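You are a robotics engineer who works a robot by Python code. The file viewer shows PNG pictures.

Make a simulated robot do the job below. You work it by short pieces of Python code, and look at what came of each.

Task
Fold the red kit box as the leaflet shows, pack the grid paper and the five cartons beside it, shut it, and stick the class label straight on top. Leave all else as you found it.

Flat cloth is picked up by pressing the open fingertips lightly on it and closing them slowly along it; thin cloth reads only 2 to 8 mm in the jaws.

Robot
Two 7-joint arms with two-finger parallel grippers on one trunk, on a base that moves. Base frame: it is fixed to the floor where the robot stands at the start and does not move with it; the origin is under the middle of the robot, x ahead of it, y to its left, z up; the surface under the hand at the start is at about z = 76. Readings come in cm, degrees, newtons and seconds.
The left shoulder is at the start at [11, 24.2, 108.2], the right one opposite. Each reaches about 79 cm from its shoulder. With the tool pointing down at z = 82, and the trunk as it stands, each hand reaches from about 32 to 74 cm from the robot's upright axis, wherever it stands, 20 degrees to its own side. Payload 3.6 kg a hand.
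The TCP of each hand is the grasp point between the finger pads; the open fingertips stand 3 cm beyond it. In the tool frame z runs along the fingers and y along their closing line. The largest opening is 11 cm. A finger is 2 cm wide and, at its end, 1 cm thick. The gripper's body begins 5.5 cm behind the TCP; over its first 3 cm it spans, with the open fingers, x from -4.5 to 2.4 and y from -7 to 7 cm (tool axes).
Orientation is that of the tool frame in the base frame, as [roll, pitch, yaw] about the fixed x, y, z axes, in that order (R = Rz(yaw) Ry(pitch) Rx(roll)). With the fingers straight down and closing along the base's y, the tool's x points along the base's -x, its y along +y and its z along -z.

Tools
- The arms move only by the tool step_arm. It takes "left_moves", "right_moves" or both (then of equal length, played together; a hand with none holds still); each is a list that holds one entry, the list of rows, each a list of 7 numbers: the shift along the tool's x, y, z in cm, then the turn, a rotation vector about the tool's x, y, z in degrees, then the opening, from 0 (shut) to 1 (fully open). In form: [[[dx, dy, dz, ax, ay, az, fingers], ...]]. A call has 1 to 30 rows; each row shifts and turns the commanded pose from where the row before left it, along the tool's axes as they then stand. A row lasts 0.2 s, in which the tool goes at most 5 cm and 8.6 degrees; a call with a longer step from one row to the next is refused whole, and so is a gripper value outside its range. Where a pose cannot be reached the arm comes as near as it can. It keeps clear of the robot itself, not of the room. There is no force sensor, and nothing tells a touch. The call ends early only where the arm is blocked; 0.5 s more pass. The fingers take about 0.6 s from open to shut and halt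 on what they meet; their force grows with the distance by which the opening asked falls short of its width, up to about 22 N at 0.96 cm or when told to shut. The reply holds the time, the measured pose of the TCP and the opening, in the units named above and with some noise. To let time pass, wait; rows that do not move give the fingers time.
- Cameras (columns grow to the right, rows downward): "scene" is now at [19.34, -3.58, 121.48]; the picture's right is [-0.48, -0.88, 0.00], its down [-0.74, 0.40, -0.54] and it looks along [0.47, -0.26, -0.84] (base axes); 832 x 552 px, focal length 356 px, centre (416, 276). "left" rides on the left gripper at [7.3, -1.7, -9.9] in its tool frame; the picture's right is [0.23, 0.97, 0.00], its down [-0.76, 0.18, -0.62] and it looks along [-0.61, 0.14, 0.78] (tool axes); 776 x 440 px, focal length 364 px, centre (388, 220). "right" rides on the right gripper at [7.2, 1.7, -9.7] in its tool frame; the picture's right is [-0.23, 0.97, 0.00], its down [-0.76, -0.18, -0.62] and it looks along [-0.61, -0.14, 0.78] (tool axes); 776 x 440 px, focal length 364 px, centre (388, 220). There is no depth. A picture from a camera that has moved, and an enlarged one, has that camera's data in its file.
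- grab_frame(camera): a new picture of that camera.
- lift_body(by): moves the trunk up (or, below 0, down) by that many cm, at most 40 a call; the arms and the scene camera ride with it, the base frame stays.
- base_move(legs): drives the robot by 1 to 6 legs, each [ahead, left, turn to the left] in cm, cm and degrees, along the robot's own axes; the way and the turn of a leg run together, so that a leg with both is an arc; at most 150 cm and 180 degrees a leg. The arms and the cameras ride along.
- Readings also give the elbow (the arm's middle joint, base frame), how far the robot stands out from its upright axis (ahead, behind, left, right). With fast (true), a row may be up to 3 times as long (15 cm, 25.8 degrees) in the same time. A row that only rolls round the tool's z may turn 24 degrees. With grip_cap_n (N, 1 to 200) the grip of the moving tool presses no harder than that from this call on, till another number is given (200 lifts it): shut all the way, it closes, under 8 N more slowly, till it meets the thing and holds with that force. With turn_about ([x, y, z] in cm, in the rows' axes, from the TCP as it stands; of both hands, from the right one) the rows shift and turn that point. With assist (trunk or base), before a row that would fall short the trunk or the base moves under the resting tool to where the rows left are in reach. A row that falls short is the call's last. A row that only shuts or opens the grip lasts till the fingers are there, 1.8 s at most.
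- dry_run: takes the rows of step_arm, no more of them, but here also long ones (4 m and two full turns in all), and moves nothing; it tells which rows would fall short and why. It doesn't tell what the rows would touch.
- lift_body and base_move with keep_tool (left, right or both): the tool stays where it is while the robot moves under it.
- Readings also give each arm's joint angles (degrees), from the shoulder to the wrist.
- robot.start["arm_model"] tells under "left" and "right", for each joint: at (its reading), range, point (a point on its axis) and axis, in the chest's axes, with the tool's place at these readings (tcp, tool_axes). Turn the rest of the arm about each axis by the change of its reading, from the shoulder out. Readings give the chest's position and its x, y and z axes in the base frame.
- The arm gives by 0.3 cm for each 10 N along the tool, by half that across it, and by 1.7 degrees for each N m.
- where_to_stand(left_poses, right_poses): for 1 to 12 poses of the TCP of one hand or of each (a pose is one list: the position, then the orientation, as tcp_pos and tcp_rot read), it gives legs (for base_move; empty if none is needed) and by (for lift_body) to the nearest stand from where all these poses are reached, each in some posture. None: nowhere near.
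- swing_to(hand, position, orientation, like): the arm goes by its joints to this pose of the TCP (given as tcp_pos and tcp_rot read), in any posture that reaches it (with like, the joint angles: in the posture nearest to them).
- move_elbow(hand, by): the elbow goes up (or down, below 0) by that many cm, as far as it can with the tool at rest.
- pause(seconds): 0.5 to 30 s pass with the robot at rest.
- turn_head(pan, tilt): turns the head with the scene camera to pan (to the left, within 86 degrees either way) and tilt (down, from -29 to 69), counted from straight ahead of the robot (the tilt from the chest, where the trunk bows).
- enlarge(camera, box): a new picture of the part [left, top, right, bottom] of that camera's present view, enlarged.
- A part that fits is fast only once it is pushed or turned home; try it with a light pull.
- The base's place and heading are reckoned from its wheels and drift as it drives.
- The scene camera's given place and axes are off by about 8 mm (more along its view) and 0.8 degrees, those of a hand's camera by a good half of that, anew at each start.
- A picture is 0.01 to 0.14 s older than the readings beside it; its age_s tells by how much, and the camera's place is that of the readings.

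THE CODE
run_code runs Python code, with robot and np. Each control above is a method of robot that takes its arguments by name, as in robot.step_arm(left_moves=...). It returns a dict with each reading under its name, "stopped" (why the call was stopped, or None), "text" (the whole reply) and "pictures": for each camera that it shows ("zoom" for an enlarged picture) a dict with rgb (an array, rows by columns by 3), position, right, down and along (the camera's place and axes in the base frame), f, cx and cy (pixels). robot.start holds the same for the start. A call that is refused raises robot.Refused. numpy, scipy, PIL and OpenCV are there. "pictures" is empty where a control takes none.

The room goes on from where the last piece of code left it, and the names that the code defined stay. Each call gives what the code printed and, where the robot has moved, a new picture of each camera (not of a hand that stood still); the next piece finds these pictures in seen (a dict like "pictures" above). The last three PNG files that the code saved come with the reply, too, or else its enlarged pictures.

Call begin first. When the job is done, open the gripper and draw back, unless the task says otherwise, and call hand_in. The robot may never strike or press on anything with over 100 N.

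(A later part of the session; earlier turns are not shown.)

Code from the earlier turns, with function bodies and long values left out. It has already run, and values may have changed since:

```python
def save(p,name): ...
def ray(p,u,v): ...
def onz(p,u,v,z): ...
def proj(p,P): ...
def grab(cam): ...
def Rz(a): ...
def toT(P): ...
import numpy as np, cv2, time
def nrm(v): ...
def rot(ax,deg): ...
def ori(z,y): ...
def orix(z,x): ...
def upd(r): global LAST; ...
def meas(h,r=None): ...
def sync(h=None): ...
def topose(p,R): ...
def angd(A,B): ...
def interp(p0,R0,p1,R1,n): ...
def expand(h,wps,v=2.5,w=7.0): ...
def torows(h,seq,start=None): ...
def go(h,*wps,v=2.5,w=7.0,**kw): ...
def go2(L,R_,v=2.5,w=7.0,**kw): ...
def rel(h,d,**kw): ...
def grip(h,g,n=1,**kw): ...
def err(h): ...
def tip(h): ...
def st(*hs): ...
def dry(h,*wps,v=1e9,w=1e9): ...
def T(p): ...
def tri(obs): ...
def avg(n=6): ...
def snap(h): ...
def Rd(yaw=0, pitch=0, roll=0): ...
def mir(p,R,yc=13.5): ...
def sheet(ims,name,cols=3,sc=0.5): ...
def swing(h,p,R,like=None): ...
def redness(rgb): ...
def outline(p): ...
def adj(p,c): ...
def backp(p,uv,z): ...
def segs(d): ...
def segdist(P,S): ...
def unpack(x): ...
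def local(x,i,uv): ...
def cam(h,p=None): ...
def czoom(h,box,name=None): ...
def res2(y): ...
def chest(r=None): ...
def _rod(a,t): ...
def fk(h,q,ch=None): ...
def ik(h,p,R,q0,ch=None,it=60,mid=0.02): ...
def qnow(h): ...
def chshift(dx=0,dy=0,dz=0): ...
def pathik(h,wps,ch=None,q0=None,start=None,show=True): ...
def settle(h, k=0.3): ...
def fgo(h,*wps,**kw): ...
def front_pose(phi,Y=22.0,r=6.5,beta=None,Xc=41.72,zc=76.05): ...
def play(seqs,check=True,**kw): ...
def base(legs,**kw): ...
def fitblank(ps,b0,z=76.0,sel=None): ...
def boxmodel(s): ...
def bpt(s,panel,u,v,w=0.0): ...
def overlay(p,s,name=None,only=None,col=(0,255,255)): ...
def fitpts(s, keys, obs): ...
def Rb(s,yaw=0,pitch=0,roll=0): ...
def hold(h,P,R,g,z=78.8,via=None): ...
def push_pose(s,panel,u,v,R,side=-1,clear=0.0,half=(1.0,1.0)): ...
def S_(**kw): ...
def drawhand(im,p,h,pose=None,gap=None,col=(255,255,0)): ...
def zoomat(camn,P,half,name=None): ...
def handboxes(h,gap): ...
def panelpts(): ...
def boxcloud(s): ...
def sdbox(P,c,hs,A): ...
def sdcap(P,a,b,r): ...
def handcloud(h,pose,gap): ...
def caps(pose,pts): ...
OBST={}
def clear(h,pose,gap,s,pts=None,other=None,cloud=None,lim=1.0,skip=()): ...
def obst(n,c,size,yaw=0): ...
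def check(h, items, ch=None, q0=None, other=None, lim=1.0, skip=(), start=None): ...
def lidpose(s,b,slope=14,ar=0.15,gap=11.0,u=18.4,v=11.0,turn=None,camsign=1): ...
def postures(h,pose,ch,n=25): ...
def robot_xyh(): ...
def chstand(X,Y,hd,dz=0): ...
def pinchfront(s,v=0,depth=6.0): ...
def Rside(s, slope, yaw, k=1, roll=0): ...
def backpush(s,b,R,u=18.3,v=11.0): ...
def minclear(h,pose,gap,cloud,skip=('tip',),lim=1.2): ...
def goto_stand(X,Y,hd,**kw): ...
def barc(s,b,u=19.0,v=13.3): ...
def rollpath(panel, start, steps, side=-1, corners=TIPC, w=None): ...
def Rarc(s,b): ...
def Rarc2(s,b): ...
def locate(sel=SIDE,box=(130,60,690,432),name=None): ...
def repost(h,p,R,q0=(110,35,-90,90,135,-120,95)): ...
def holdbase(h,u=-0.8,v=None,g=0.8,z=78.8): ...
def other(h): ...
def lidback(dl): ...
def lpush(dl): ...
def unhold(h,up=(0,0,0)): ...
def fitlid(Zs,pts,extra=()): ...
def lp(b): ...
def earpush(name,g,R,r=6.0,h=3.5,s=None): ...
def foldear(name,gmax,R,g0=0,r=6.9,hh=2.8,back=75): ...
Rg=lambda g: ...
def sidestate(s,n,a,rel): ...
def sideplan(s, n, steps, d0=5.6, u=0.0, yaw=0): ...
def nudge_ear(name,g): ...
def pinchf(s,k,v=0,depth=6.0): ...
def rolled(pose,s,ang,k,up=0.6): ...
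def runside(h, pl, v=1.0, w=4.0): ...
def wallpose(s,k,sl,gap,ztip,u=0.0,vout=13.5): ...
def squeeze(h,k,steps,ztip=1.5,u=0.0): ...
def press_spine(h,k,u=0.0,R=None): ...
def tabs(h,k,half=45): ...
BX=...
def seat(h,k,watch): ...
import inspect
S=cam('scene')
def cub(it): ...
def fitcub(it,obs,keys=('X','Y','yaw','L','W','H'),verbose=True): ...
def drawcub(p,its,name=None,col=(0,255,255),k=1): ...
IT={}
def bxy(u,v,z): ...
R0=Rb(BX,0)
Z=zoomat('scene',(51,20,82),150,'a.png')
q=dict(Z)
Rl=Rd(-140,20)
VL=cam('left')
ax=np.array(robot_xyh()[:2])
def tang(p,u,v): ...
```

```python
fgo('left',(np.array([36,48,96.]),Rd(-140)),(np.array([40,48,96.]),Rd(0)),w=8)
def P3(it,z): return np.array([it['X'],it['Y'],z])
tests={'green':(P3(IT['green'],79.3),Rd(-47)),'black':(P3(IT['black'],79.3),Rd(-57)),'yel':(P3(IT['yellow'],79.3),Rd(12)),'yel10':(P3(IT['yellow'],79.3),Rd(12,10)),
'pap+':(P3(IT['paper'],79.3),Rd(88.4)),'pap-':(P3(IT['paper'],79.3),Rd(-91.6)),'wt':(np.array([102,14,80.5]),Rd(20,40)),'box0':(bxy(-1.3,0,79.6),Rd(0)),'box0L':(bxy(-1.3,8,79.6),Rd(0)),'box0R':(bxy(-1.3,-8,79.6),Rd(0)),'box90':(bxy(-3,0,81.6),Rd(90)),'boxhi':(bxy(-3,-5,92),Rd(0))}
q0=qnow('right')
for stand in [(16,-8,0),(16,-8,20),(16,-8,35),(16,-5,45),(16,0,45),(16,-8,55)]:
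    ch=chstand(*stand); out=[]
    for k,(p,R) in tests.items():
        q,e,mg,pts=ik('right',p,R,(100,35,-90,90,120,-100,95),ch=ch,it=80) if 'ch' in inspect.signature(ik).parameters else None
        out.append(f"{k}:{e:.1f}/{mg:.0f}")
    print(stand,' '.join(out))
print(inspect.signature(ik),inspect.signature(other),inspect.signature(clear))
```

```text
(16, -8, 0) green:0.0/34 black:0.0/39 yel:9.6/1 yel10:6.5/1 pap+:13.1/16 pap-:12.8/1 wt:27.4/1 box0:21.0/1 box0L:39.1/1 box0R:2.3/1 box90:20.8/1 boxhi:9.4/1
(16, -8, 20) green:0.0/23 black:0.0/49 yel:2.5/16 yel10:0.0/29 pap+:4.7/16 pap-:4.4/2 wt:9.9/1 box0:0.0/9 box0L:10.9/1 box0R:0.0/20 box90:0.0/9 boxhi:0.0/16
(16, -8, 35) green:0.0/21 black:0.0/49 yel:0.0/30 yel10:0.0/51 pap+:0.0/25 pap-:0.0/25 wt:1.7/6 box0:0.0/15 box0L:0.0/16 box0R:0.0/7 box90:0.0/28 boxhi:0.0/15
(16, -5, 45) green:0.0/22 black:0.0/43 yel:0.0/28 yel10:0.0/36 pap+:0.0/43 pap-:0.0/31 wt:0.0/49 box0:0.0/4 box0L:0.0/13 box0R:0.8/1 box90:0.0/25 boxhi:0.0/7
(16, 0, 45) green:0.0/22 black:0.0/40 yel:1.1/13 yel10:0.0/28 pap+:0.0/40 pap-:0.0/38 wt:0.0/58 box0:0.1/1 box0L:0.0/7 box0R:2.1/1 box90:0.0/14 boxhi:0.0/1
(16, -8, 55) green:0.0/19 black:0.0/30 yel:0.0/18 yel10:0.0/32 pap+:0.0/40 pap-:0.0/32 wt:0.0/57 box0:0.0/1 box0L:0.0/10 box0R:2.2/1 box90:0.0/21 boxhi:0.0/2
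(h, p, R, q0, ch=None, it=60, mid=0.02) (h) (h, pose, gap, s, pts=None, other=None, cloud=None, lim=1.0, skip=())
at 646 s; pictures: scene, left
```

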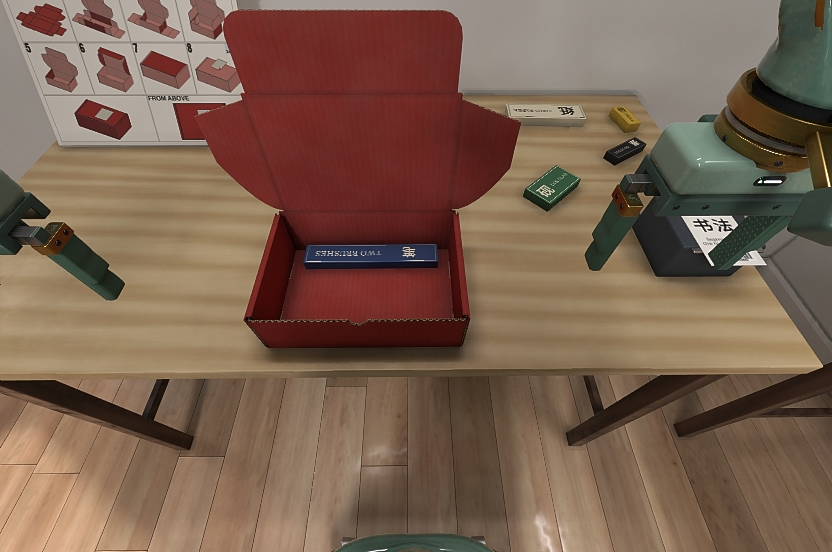

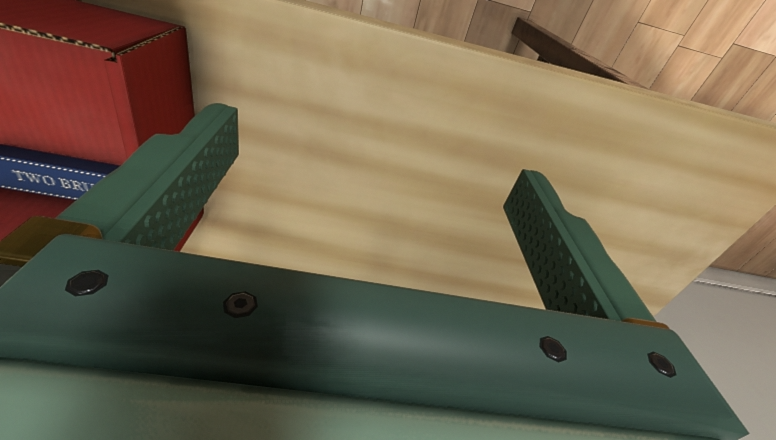

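```python
fgo('left',(np.array([27,60,96.]),Rd(20)))
fgo('right',(np.array([27,-34,98.]),Rd(-35)))
st('left','right'); print(LAST['stands out'])
base([[0,-21,0],[0,0,35]])
goto_stand(11,-8,35.1)
upd(robot.turn_head(pan=-35,tilt=45)); print(LAST['stands out'],robot_xyh()); st('left','right')
S=cam('scene'); q=dict(S); q['rgb']=drawcub(S,list(IT.values()),col=(255,255,0)); overlay(q,BX,'a.png');
```

```text
left tcp [26.98 60.11 95.85] z [-0. -0. -1.] y [-0.34  0.94 -0.  ] gap 11.01 err [-0.01  0.09 -0.1 ] [-0.02  0.14 -0.  ] q [108.8, 116.1, -77.2, 134.8, 147.5, -129.6, 86.4] elb [ -0.16  66.96 108.11]
right tcp [ 27.01 -33.77  98.21] z [-0.   -0.01 -1.  ] y [ 0.57  0.82 -0.01] gap 10.97 err [0.01 0.16 0.15] [-0.25  0.01  0.07] q [121.9, 113.8, -81.3, 132.9, 162.0, -148.1, 116.0] elb [  1.27 -40.58 105.35]
[32.8, 31.2, 59.8, 60.1]
robot [-0.33 -8.08  0.  ] 34.8
robot [11.09 -7.79  0.  ] 34.4
[32.8, 31.1, 59.8, 60.1] (np.float64(11.079041402005712), np.float64(-7.779931979949651), 34.4)
left tcp [ 7.09 46.   95.94] z [-0. -0. -1.] y [-0.81  0.58 -0.  ] gap 11.01 err [-0.1   0.08  0.08] [0. 0. 0.] q [108.8, 116.1, -77.2, 134.8, 147.5, -129.6, 86.4] elb [-19.03  35.86 107.92]
right tcp [ 60.5  -31.23  98.06] z [ 0. -0. -1.] y [ 0.01  1.   -0.  ] gap 10.97 err [-0.    0.01  0.  ] [0. 0. 0.] q [122.0, 113.8, -81.3, 132.9, 162.1, -148.1, 116.0] elb [ 43.05 -51.36 105.44]
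at 659 s; pictures: scene, right, left, a.png
```

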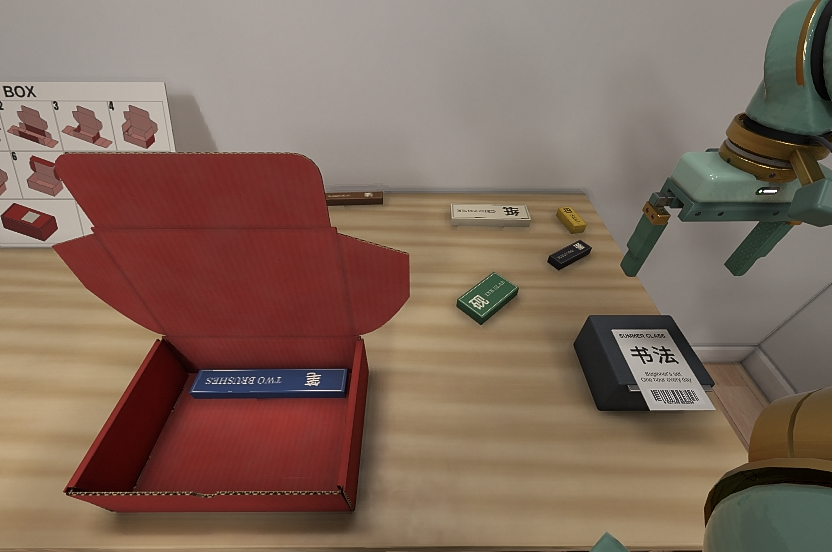

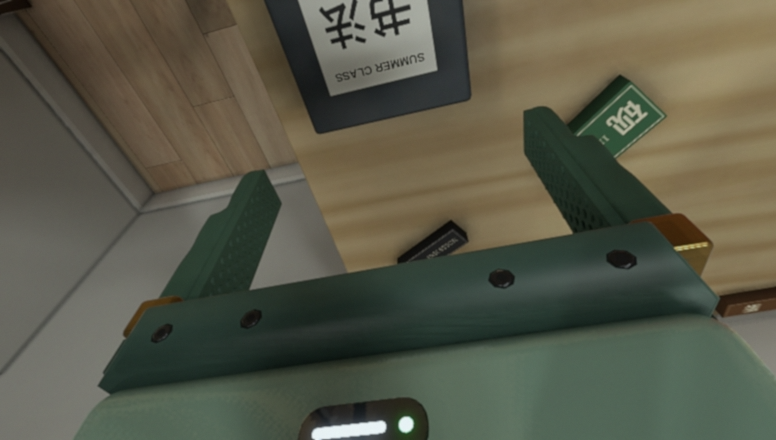

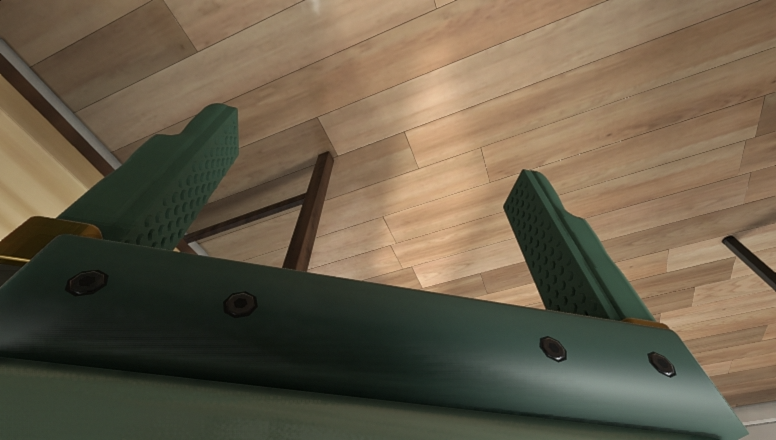

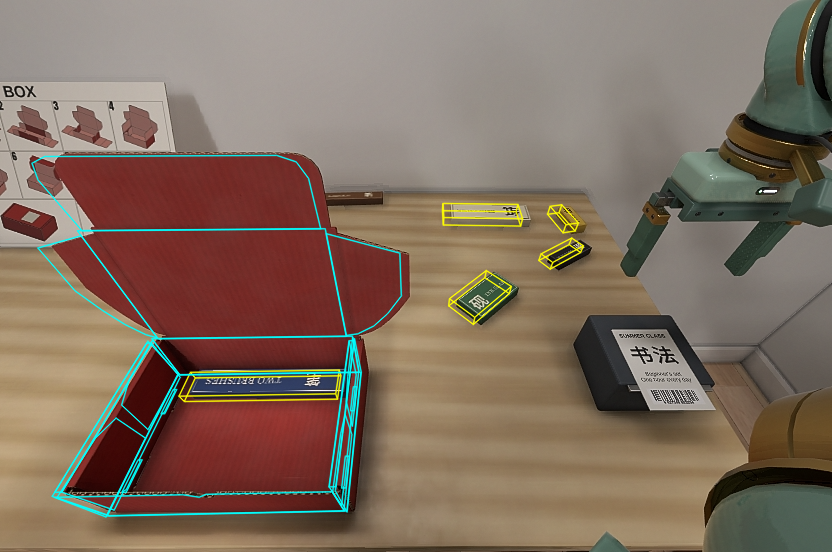

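```python
goto_stand(15.5,-7.8,34.4)
print(robot_xyh())
Z1=zoomat('scene',(88,-22,77),110,'a.png')
Z2=zoomat('scene',(51,20,80),190,'b.png')
Z3=zoomat('scene',(104,12,77),70,'c.png')
```

```text
robot [15.85 -8.13  0.  ] 34.9
(np.float64(15.846460709550584), np.float64(-8.130521691790117), 34.9)
at 661 s; pictures: scene, right, left, a.png, b.png, c.png
```

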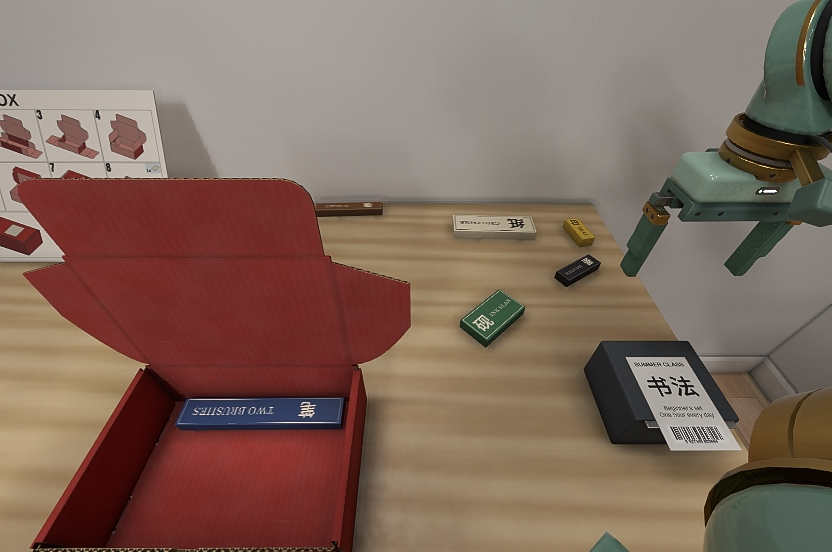

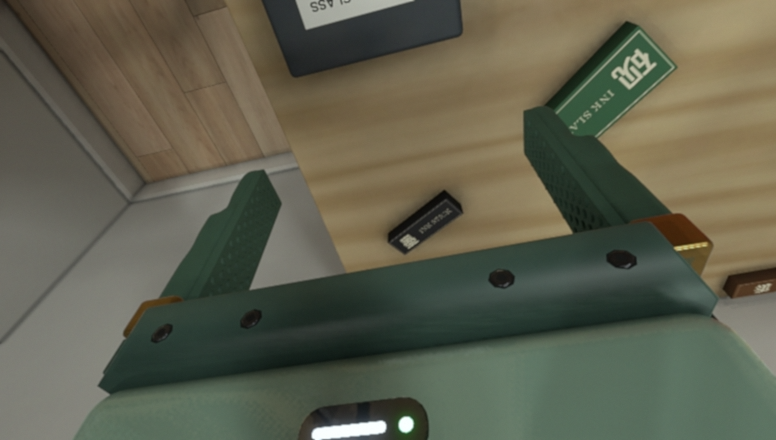

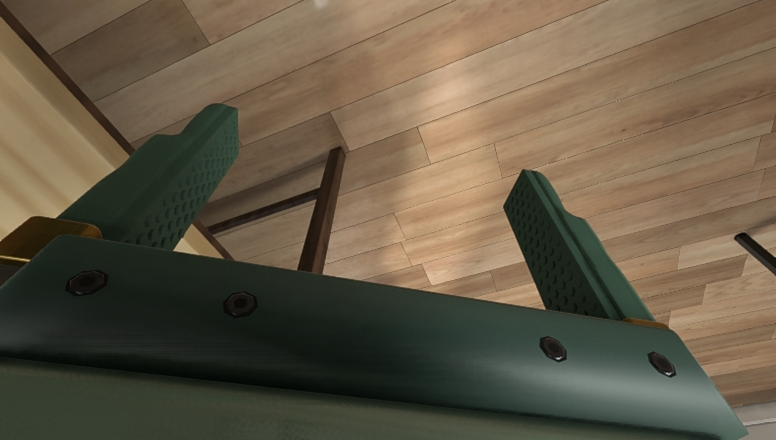

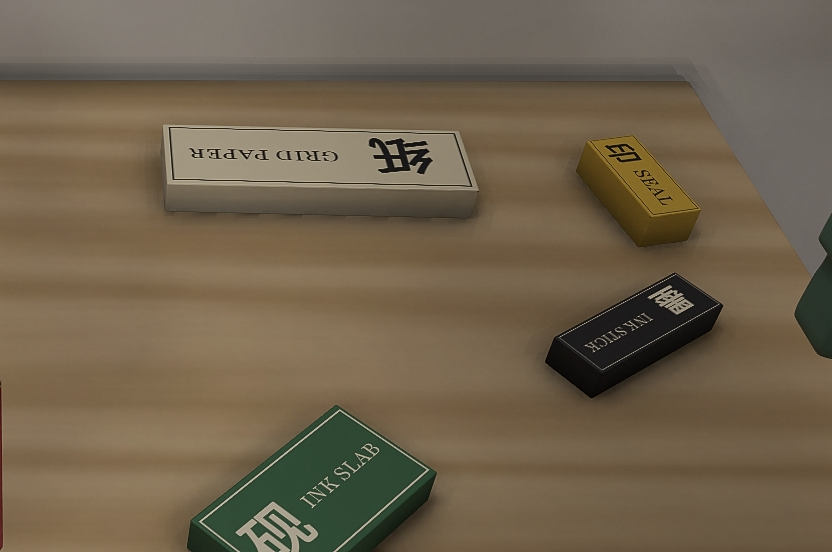

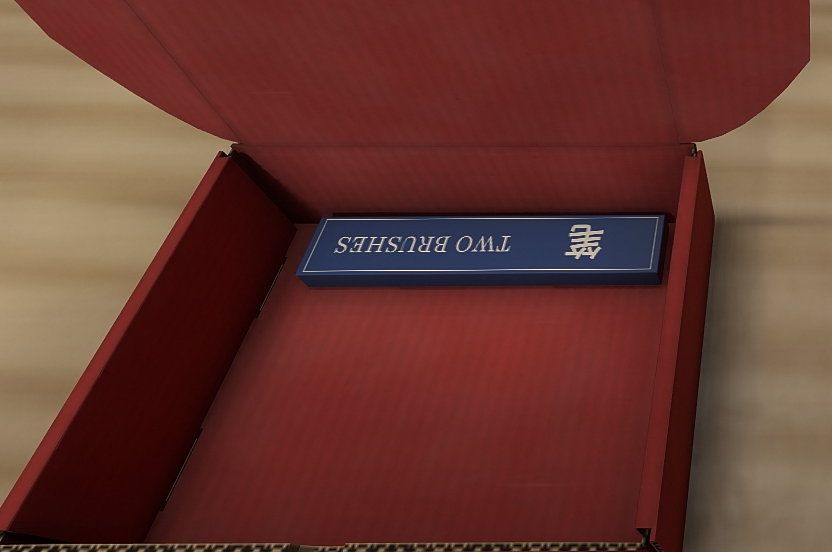

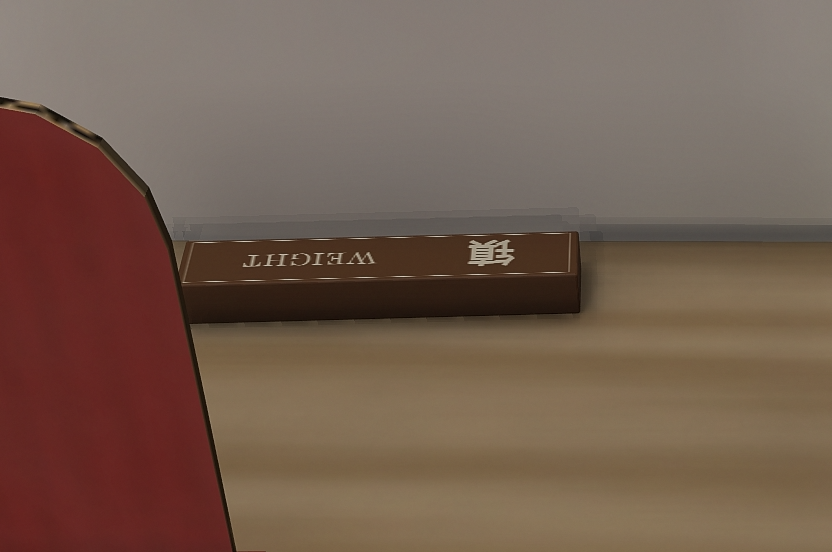

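```python
old={k:dict(v) for k,v in IT.items()}
K3=('X','Y','yaw')
IT['paper']=fitcub(IT['paper'],[(Z1,(-1,1,1),(162,124)),(Z1,(1,1,1),(459,130)),(Z1,(1,-1,1),(479,190)),(Z1,(1,-1,0),(473,218)),(Z1,(-1,-1,1),(166,183)),(Z1,(-1,-1,0),(167,211))])
IT['yellow']=fitcub(IT['yellow'],[(Z1,(1,1,1),(586,140)),(Z1,(1,-1,1),(634,135)),(Z1,(-1,-1,1),(701,210)),(Z1,(-1,1,1),(651,217)),(Z1,(1,1,0),(575,171)),(Z1,(-1,1,0),(639,247)),(Z1,(-1,-1,0),(689,240))])
IT['black']=fitcub(IT['black'],[(Z1,(-1,1,1),(554,337)),(Z1,(1,1,1),(676,271)),(Z1,(1,-1,1),(724,305)),(Z1,(-1,-1,1),(601,373)),(Z1,(-1,1,0),(544,361)),(Z1,(-1,-1,0),(591,398))])
IT['green']=fitcub(IT['green'],[(Z1,(-1,1,1),(190,521)),(Z1,(1,1,1),(336,404)),(Z1,(1,-1,1),(438,472))],keys=K3)
IT['blue']=fitcub(IT['blue'],[(Z2,(-1,1,1),(325,214)),(Z2,(1,1,1),(665,214)),(Z2,(1,-1,1),(662,274)),(Z2,(-1,-1,1),(296,276)),(Z2,(-1,-1,0),(306,287))],keys=K3)
for k in IT: print(k,[round(IT[k][a]-old[k][a],2) for a in K3])
IT['weight']=dict(X=104,Y=14,yaw=-88,L=14,W=3,H=1.8)
IT['weight']=fitcub(IT['weight'],[(Z3,(1,1,1),(579,232)),(Z3,(1,-1,1),(580,276)),(Z3,(1,-1,0),(580,313)),(Z3,(-1,1,1),(186,240))])
S=cam('scene')
print('table back',onz(Z3,700,241,76),onz(Z1,100,80,76),onz(Z1,690,82,76))
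Zw=czoom('scene',[660,330,832,444],'a.png'); drawcub(Z3,IT['weight'],'b.png');
Zl=czoom('scene',[570,325,770,458],'c.png')
```

```text
{'X': 97.4, 'Y': -18.19, 'yaw': -92.26, 'L': 17.0, 'W': 5.6, 'H': 1.9} res [0.05 0.02 0.06 0.09 0.09 0.13]
{'X': 95.38, 'Y': -35.78, 'yaw': 11.32, 'L': 6.97, 'W': 2.98, 'H': 2.08} res [0.05 0.03 0.06 0.02 0.04 0.03 0.05]
{'X': 84.12, 'Y': -31.99, 'yaw': -58.26, 'L': 9.01, 'W': 2.93, 'H': 1.69} res [0.02 0.04 0.03 0.02 0.01 0.02]
{'X': 73.01, 'Y': -14.1, 'yaw': -47.75, 'L': 9.98, 'W': 5.54, 'H': 1.87} res [0.03 0.02 0.04]
{'X': 56.93, 'Y': 18.78, 'yaw': -90.19, 'L': 20.99, 'W': 3.58, 'H': 1.57, 'z0': 76.27} res [0.22 0.12 0.24 0.06 0.21]
blue [np.float64(0.36), np.float64(-1.27), np.float64(-0.59)]
green [np.float64(-0.21), np.float64(-1.39), np.float64(-0.79)]
black [np.float64(-0.4), np.float64(-1.65), np.float64(-0.94)]
yellow [np.float64(-0.42), np.float64(-1.85), np.float64(-0.73)]
paper [np.float64(-0.09), np.float64(-1.88), np.float64(-0.62)]
{'X': 104.39, 'Y': 13.32, 'yaw': -88.05, 'L': 15.05, 'W': 2.99, 'H': 1.67} res [0.04 0.07 0.04 0.01]
table back [108.02   1.28  76.  ] [107.96  -6.66  76.  ] [107.55 -43.6   76.  ]
at 661 s; pictures: a.png, b.png, c.png
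```

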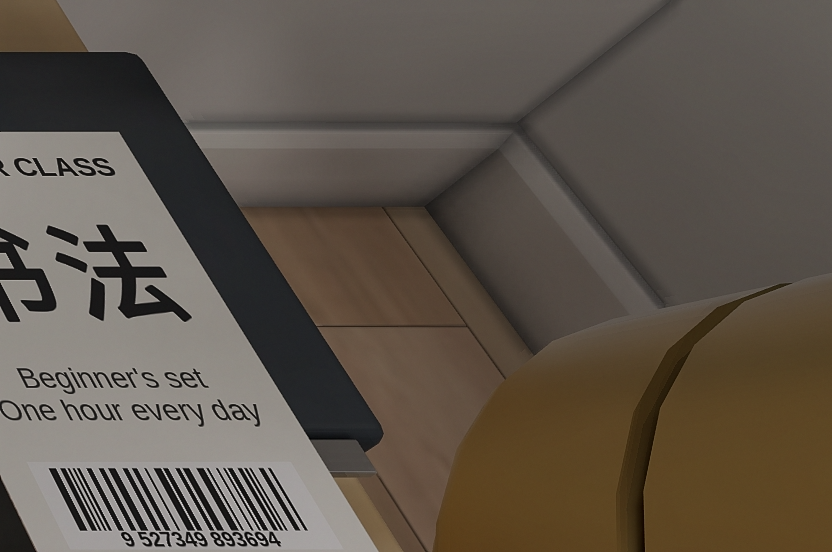

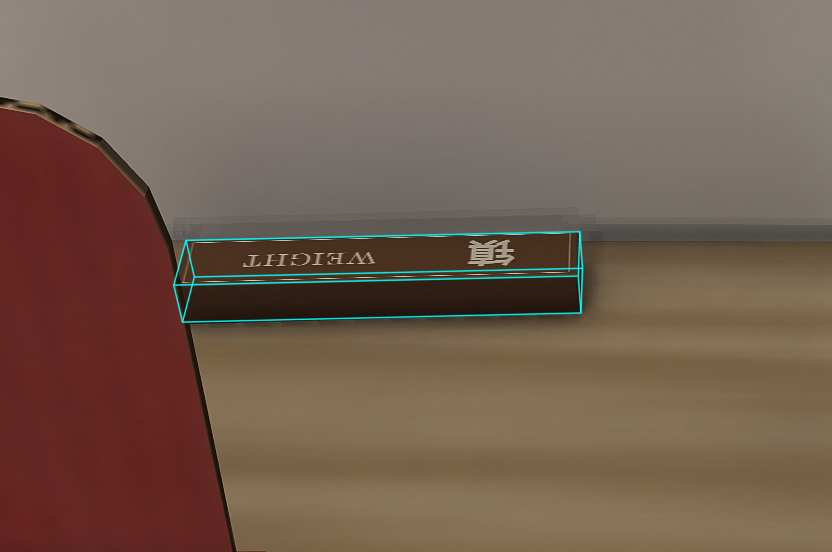

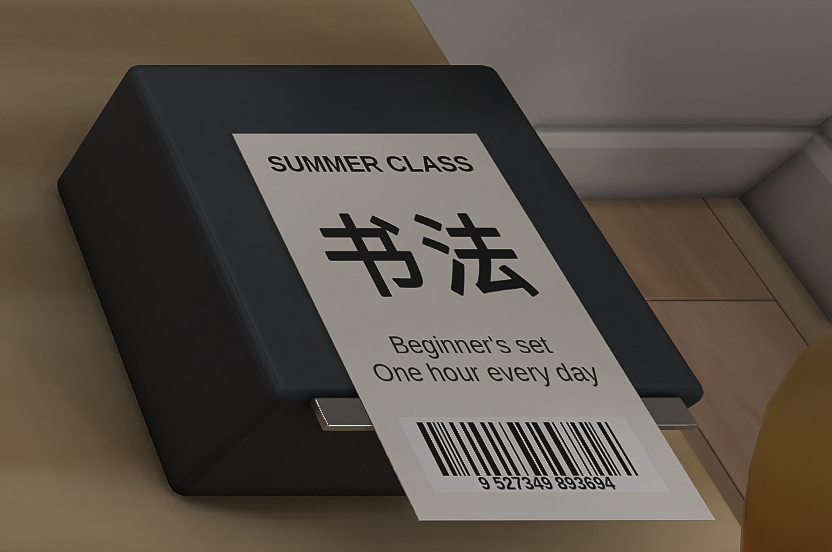

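```python
print('skirting foot',onz(Zw,250,207,0),onz(Zw,427,207,0),onz(Zw,530,352,0))
def se2fit(A,B):
    A=np.array(A);B=np.array(B); a=A-A.mean(0); b=B-B.mean(0)
    th=np.arctan2((a[:,0]*b[:,1]-a[:,1]*b[:,0]).sum(),(a*b).sum()); R=np.array([[np.cos(th),-np.sin(th)],[np.sin(th),np.cos(th)]])
    t=B.mean(0)-R@A.mean(0); return np.degrees(th),t,(A@R.T+t-B)
def shift_world(th,t,items=()):
    R=rot([0,0,1],th); T3=np.r_[t,0]
    for s in [BX]+[IT[k] for k in items]:
        p=R@np.array([s['X'],s['Y'],0])+T3; s['X'],s['Y']=float(p[0]),float(p[1]); s['yaw']+=th
    for k,(c,sz,Q) in list(OBST.items()): OBST[k]=(R@c+T3,sz,R@Q)
ks=['blue','green','black','yellow','paper']
th,t,r=se2fit([[old[k]['X'],old[k]['Y']] for k in ks],[[IT[k]['X'],IT[k]['Y']] for k in ks]); print(th,t,r.round(2))
shift_world(th,t); print(BX['X'],BX['Y'],BX['yaw'])
overlay(Z2,BX,'a.png');
print(OBST['wall'],OBST['disp'])
```

```text
skirting foot [ 106.15 -116.39    0.  ] [ 106.03 -130.58    0.  ] [  93.93 -130.17    0.  ]
-0.8580771817273185 [ 0.08 -0.39] [[ 0.01  0.04]
 [ 0.09 -0.1 ]
 [ 0.01 -0.  ]
 [-0.02  0.03]
 [-0.09  0.04]]
50.640613101852 18.856871679537186 -0.4580771817273185
(array([113.36,  17.92, 120.  ]), array([  5, 200, 120]), array([[ 1.  ,  0.01,  0.  ],
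       [-0.01,  1.  ,  0.  ],
       [ 0.  ,  0.  ,  1.  ]])) (array([ 58.61, -32.27,  80.5 ]), array([6.  , 6.25, 4.5 ]), array([[ 1.  ,  0.01,  0.  ],
       [-0.01,  1.  ,  0.  ],
       [ 0.  ,  0.  ,  1.  ]]))
at 661 s; pictures: a.png
```

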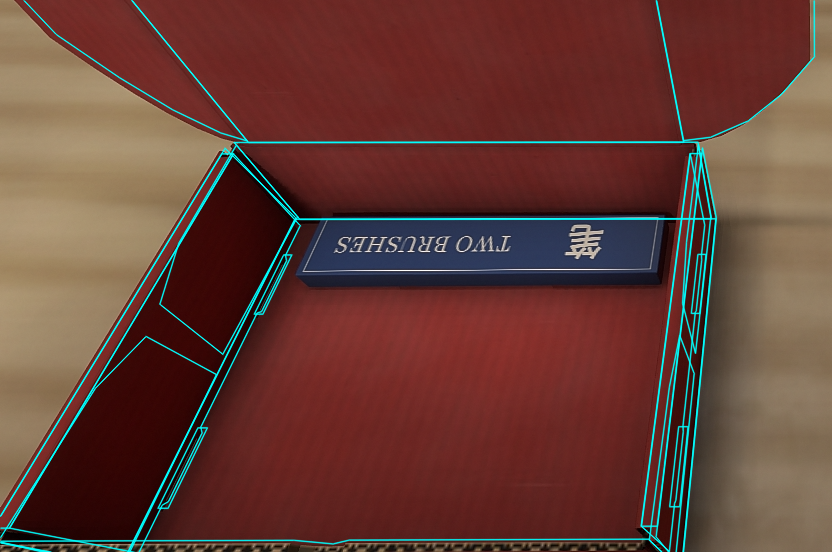

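```python
def setobs():
    for k,it in IT.items():
        obst(k,(it['X'],it['Y'],it.get('z0',76)+it['H']/2),(it['L'],it['W'],it['H']),it['yaw'])
setobs(); print(OBST['green'])
R0=Rb(BX,0); g=IT['green']
items=[('gr hi',(P3(g,90),Rd(g['yaw'])),9,BX),('gr',(P3(g,79.3),Rd(g['yaw'])),9,BX),('up',(P3(g,91),Rd(g['yaw'])),9,BX),
('mid',(np.array([60,-12,91.]),Rd(0)),6,BX),('mid2',(np.array([52,0,91.]),Rd(0)),6,BX),('overR',(bxy(-1.3,-7,91),R0),6,BX),('inR',(bxy(-1.3,-7,79.6),R0),6,BX),('in0',(bxy(-1.3,0,79.6),R0),6,BX),('inL',(bxy(-1.3,7,79.6),R0),6,BX),('over',(bxy(-1.3,7,91),R0),6,BX),('90',(bxy(-2,0,82),Rb(BX,90)),6,BX)]
check('right',items,other=other('right'),lim=2.5,skip=('table','base','green','blue'))
```

```text
(array([ 73.01, -14.1 ,  76.93]), array([4.99, 2.77, 0.93]), array([[ 0.67,  0.74,  0.  ],
       [-0.74,  0.67,  0.  ],
       [ 0.  ,  0.  ,  1.  ]]))
gr hi [ 73.  -14.1  90. ] ik 0.0 mg 14 [ 117   79 -102  120  127 -108  158] elb [ 63 -41 109] {}
gr [ 73.  -14.1  79.3] ik 0.0 mg 22 [  96   76 -100  117  106  -89  150] elb [ 64 -40 106] {}
up [ 73.  -14.1  91. ] ik 0.0 mg 12 [ 111   79  -94  120  129 -112  160] elb [ 63 -41 109] {}
mid [ 60. -12.  91.] ik 2.1 mg 1 [ 111   78  -92  143  131 -111  139] elb [ 63 -41 109] {}
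mid2 [52.  0. 91.] ik 2.3 mg 3 [ 127   40 -108  141  125  -89  159] elb [ 69 -23 117] {}
overR [49.3 11.9 91. ] ik 0.0 mg 16 [ 128   16 -109  120  128  -82  156] elb [ 65 -10 120] {}
inR [49.3 11.9 79.6] ik 0.0 mg 13 [ 114   12 -117  117  107  -75  159] elb [ 66  -8 112] {'tip-:beR': 2.06, 'tip-:iR': 1.56, 'tip-:sR': 2.21, 'tip-:feR': 1.91, 'fin-:beR': 1.72, 'fin-:pR': 1.11, 'fin-:iR': 1.11, 'fin-:sR': 1.76, 'fin-:feR': 1.46, 'slide:beR': 2.18, 'slide:pR': 1.07, 'slide:iR': 1.07, 'slide:sR': 1.72, 'slide:feR': 1.63, 'rail:beR': 1.68, 'rail:pR': 0.48, 'rail:iR': 0.48, 'rail:sR': 0.63, 'rail:feR': 1.01, 'fore:tuck': 0.67}
in0 [49.3 18.9 79.6] ik 0.0 mg 20 [ 110    4 -113  100  114  -78  152] elb [ 64  -3 110] {'fore:tuck': -1.77}
inL [49.4 25.9 79.6] ik 0.0 mg 17 [ 104   -6 -108   80  118  -86  146] elb [ 61   1 107] {'tip+:iL': 1.56, 'tip+:sL': 2.21, 'tip+:feL': 1.91, 'tip+:beL': 2.06, 'fin+:pL': 1.11, 'fin+:iL': 1.11, 'fin+:sL': 1.76, 'fin+:feL': 1.46, 'fin+:beL': 1.72, 'slide:pL': 1.07, 'slide:iL': 1.07, 'slide:sL': 1.72, 'slide:feL': 1.63, 'slide:beL': 2.18, 'rail:pL': 0.48, 'rail:iL': 0.48, 'rail:sL': 0.63, 'rail:feL': 1.01, 'rail:beL': 1.68, 'fore:tuck': -2.08, 'elbow:tuck': 0.21, 'upper:tuck': 0.71}
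over [49.4 25.9 91. ] ik 0.0 mg 19 [ 117   -4 -101   83  133  -96  149] elb [ 61   0 114] {'fore:tuck': 0.59}
90 [48.6 18.9 82. ] ik 0.0 mg 31 [  95    8  -94  102  113 -106   73] elb [ 65  -5 103] {'fin+:f': 2.24, 'fore:dR': -1.66, 'elbow:dR': 1.52, 'upper:dR': 2.0}
at 661 s; pictures: none, as the robot has not moved
```

```python
w=IT['weight']; Rw=Rd(30,45)
def lowpt(R,r=0.3):
    # offset from TCP to lowest point of the closed fingertips
    c=R@np.array([(1-r),0,3-r]); return c-np.array([0,0,r])
pw=np.array([w['X']-0.2,w['Y']-0.3,76+1.75])-lowpt(Rw); print(pw)
items=[('a',(np.array([72,-26,97.]),Rd(0,10)),0,BX),('b',(np.array([88,-8,92.]),Rd(20,35)),0,BX),('c',(pw+[-3,-2,5],Rw),0,BX),('d',(pw,Rw),0,BX),('e',(pw+[-8,-5,0],Rw),0,BX),('f',(pw+[-15,-10,0],Rw),0,BX)]
check('right',items,other=other('right'),lim=2.5)
```

```text
[102.97  12.32  80.45]
a [ 72. -26.  97.] ik 0.0 mg 15 [  89  104  -61  129  131 -115   98] elb [ 53 -50 111] {}
b [88. -8. 92.] ik 0.0 mg 37 [ 84  70 -65 107  83 -88  78] elb [ 65 -38 105] {}
c [100.   10.3  85.5] ik 0.0 mg 50 [ 85  31 -65  52  63 -58  45] elb [ 69 -18 100] {}
d [103.   12.3  80.5] ik 1.0 mg 15 [ 88  15 -72  17  74 -39  21] elb [ 66  -9 100] {'tip+:table': 1.63, 'tip-:wall': 2.37, 'tip+:weight': -0.05}
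e [95.   7.3 80.5] ik 0.0 mg 65 [ 82  42 -78  72  56 -55  64] elb [ 69 -24  99] {'tip+:table': 1.63}
f [88.   2.3 80.5] ik 0.0 mg 46 [ 76  56 -77  98  50 -63  79] elb [ 67 -31  99] {'tip+:table': 1.63}
at 661 s; pictures: none, as the robot has not moved
```

```python
Rw=Rd(30,54)
pw=np.array([w['X']-0.2,w['Y']-0.3,76+1.75])-lowpt(Rw); print(pw)
items=[('a',(np.array([72,-26,97.]),Rd(0,10)),0,BX),('b',(np.array([88,-8,92.]),Rd(20,35)),0,BX),('c',(pw+[-3,-2,5],Rw),0,BX),('d',(pw,Rw),0,BX),('e',(pw+[-8,-5,0],Rw),0,BX),('f',(pw+[-15,-10,0],Rw),0,BX)]
check('right',items,other=other('right'),lim=2.5)
print(dry('right',*[it[1] for it in items[:4]]))
```

```text
[102.66  12.14  80.2 ]
a [ 72. -26.  97.] ik 0.0 mg 15 [  89  104  -61  129  131 -115   98] elb [ 53 -50 111] {}
b [88. -8. 92.] ik 0.0 mg 37 [ 84  70 -65 107  83 -88  78] elb [ 65 -38 105] {}
c [99.7 10.1 85.2] ik 0.0 mg 58 [ 80  35 -66  61  49 -50  55] elb [ 68 -20  98] {}
d [102.7  12.1  80.2] ik 0.0 mg 29 [ 82  21 -68  31  53 -32  35] elb [ 67 -13  98] {'tip+:table': 1.63, 'cam:table': 2.03, 'tip+:weight': -0.04}
e [94.7  7.1 80.2] ik 0.0 mg 66 [ 70  43 -65  77  38 -52  68] elb [ 67 -25  95] {'tip+:table': 1.63, 'cam:table': 2.03}
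f [87.7  2.1 80.2] ik 0.0 mg 43 [ 60  55 -62 101  34 -61  82] elb [ 65 -33  95] {'tip+:table': 1.63, 'cam:table': 2.03}
every row is in reach
at 661 s; pictures: scene
```

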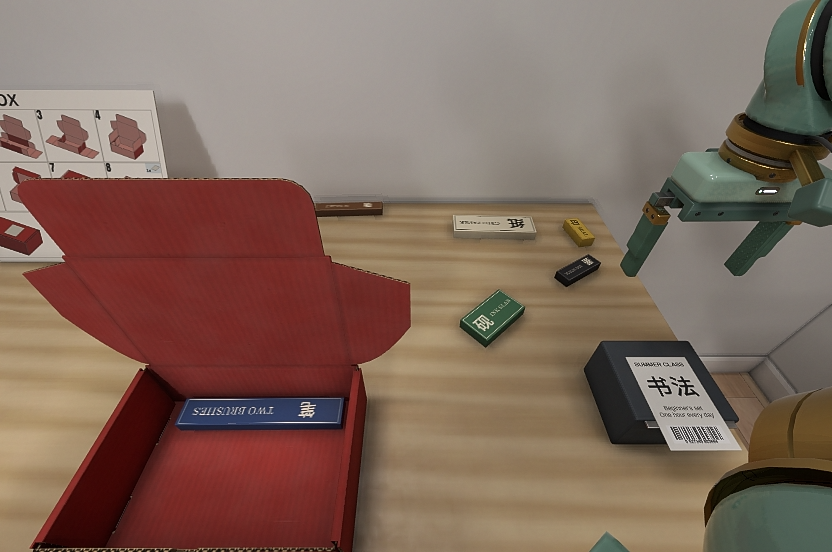

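```python
fgo('right',items[0][1],items[1][1]); st('right')
Vw1=cam('right')
fgo('right',(pw+[-8,-5,7],Rd(30,30))); st('right')
Vw2=cam('right'); drawcub(Vw2,list(IT.values()),'a.png')
Zw2=zoomat('right',P3(w,77),130); drawcub(Zw2,w,'b.png');
```

```text
right tcp [87.96 -7.89 91.92] z [ 0.54  0.2  -0.82] y [-0.35  0.94 -0.  ] gap 10.97 err [-0.03  0.08 -0.06] [-0.11 -0.04  0.13] q [109.9, 71.2, -98.5, 106.9, 83.5, -77.1, 79.0] elb [ 65.11 -37.49 109.11]
right tcp [94.73  7.25 87.33] z [ 0.43  0.25 -0.87] y [-0.5   0.87 -0.  ] gap 10.97 err [0.05 0.08 0.09] [-0.09  0.03 -0.17] q [103.0, 38.9, -96.6, 64.8, 93.1, -67.7, 55.4] elb [ 69.63 -20.99 107.34]
at 666 s; pictures: scene, right, a.png, b.png
```

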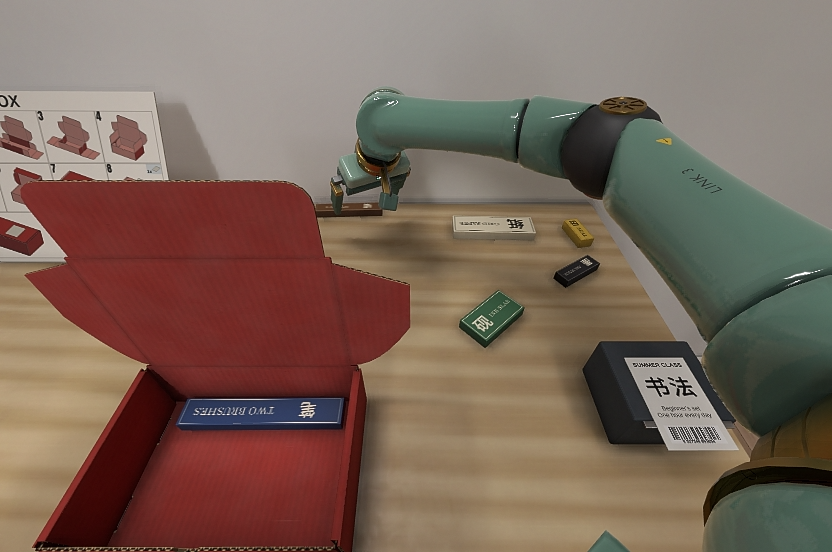

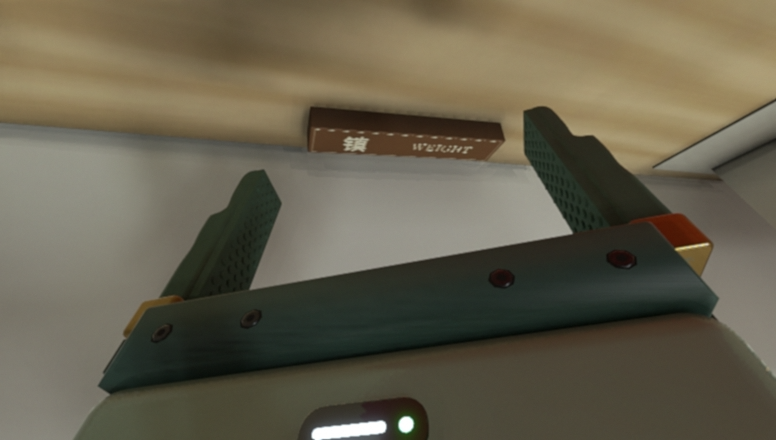

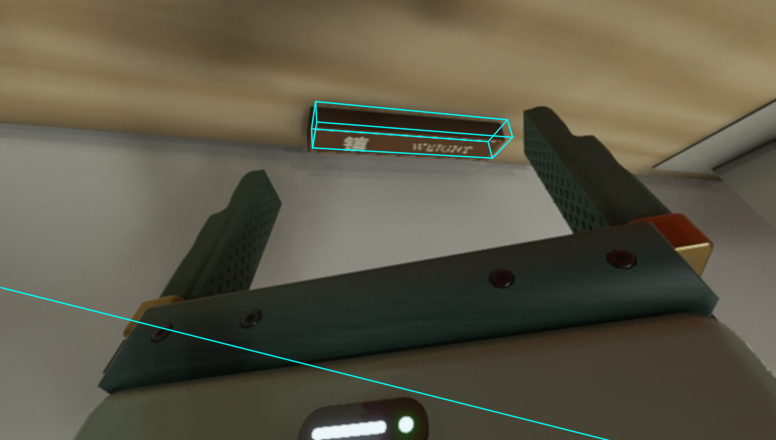

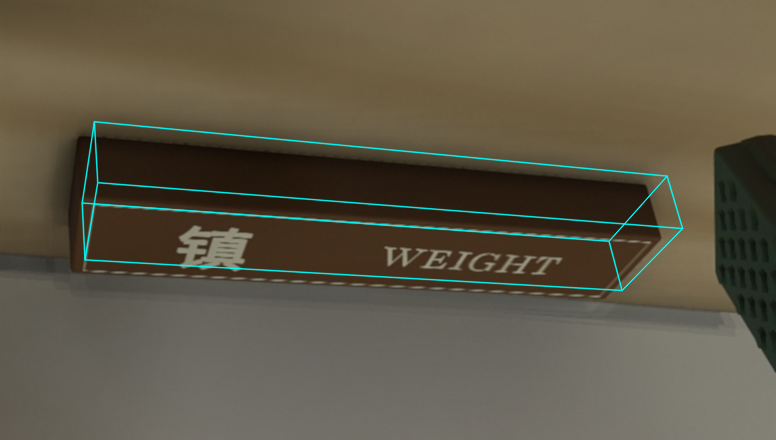

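```python
w=IT['weight']=fitcub(w,[(Zw2,(1,-1,0),(77,136)),(Zw2,(-1,-1,0),(646,184)),(Zw2,(1,-1,1),(68,197)),(Zw2,(-1,-1,1),(662,238)),(Zw2,(1,1,1),(72,272)),(Zw2,(-1,1,1),(605,298))])
setobs()
pw=np.array([w['X']-0.3,w['Y']-0.2,76+1.75])-lowpt(Rw); print(pw)
fgo('right',(pw+[-3,-2,4],Rw,0.0)); st('right')
fgo('right',(pw+[0,0,0.8],Rw,0.0),v=1.2); st('right')
Z=zoomat('right',P3(w,77),200,'a.png'); Z=zoomat('scene',P3(w,77),70,'b.png')
```

```text
{'X': 104.84, 'Y': 12.95, 'yaw': -87.41, 'L': 15.06, 'W': 2.94, 'H': 1.72} res [0.08 0.01 0.2  0.02 0.12 0.01]
[103.01  11.86  80.2 ]
right tcp [99.9   9.89 84.34] z [ 0.69  0.41 -0.59] y [-0.5   0.86  0.  ] gap 0.0 err [-0.08  0.02  0.1 ] [-0.07  0.28  0.18] q [93.5, 36.4, -95.4, 59.0, 54.7, -38.0, 65.8] elb [ 69.34 -20.15 103.08]
right tcp [102.89  11.86  81.03] z [ 0.7   0.41 -0.59] y [-0.5   0.86 -0.  ] gap 0.0 err [-0.08 -0.    0.02] [-0.   -0.08  0.15] q [89.8, 22.8, -95.3, 31.3, 68.9, -25.6, 42.3] elb [ 67.7  -12.66 100.58]
at 669 s; pictures: scene, right, a.png, b.png
```

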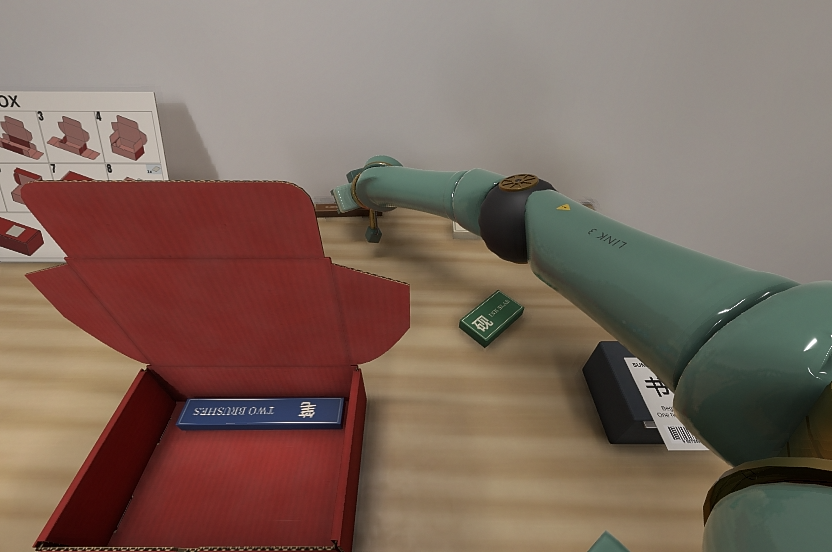

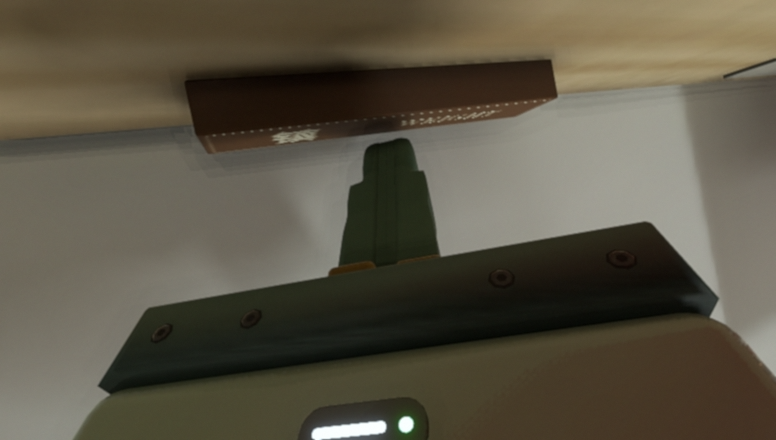

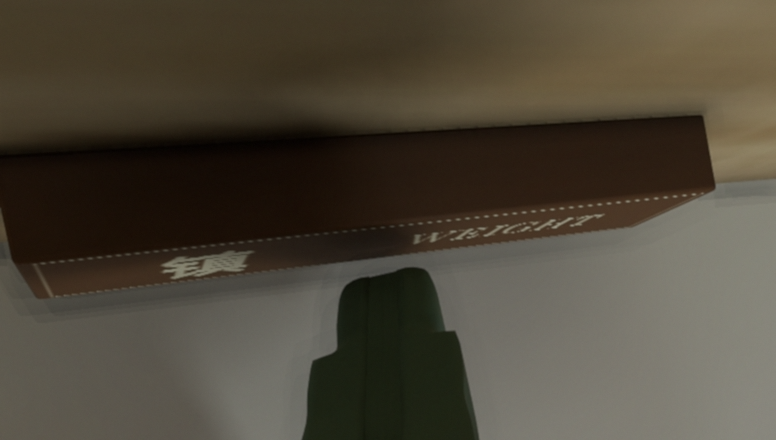

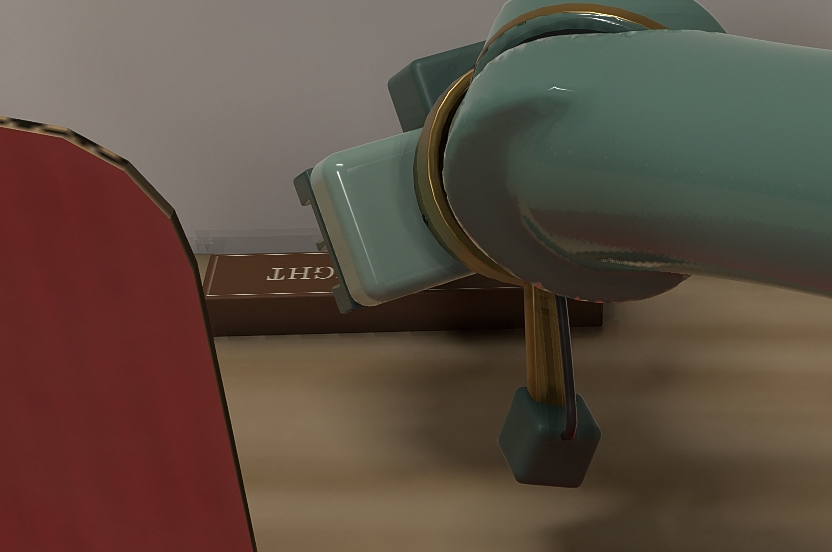

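```python
for dz in (0.2,0.0,-0.2,-0.35):
    go('right',(pw+[0,0,dz],Rw),v=0.4); st('right')
go('right',(pw+[-2.6,-1.5,-0.35],Rw),v=0.4); st('right')
Z=zoomat('right',P3(w,77)+[-2.6,-1.5,0],200,'a.png')
```

```text
right tcp [102.96  11.68  80.36] z [ 0.7   0.41 -0.59] y [-0.5   0.86 -0.  ] gap 0.0 err [-0.04 -0.18 -0.04] [ 0.05 -0.09  0.3 ] q [89.0, 21.4, -94.6, 28.3, 71.1, -24.4, 38.6] elb [ 67.34 -12.42 100.03]
right tcp [102.93  11.7   80.32] z [ 0.7   0.4  -0.58] y [-0.5   0.87 -0.  ] gap 0.0 err [-0.08 -0.16  0.12] [-0.05 -0.26  0.06] q [88.9, 21.4, -94.7, 28.4, 70.6, -24.3, 39.2] elb [ 67.08 -12.45 100.01]
right tcp [103.    11.74  80.31] z [ 0.7   0.41 -0.58] y [-0.5   0.86 -0.  ] gap 0.0 err [-0.01 -0.12  0.31] [ 0.15 -0.38  0.12] q [88.6, 20.6, -94.1, 26.7, 71.9, -23.6, 36.9] elb [ 67.14 -11.83  99.74]
right tcp [102.96  11.83  80.33] z [ 0.71  0.41 -0.58] y [-0.5   0.87 -0.  ] gap 0.0 err [-0.04 -0.03  0.48] [ 0.3  -0.64  0.02] q [88.5, 20.5, -94.2, 26.5, 71.6, -23.3, 37.0] elb [ 67.21 -11.84  99.94]
right tcp [100.33  10.16  79.75] z [ 0.7   0.41 -0.58] y [-0.5   0.86 -0.  ] gap 0.0 err [-0.08 -0.2  -0.1 ] [ 0.05 -0.2   0.12] q [89.5, 31.6, -97.8, 49.8, 50.0, -30.1, 66.8] elb [ 68.56 -17.6  101.01]
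at 674 s; pictures: scene, right, a.png
```

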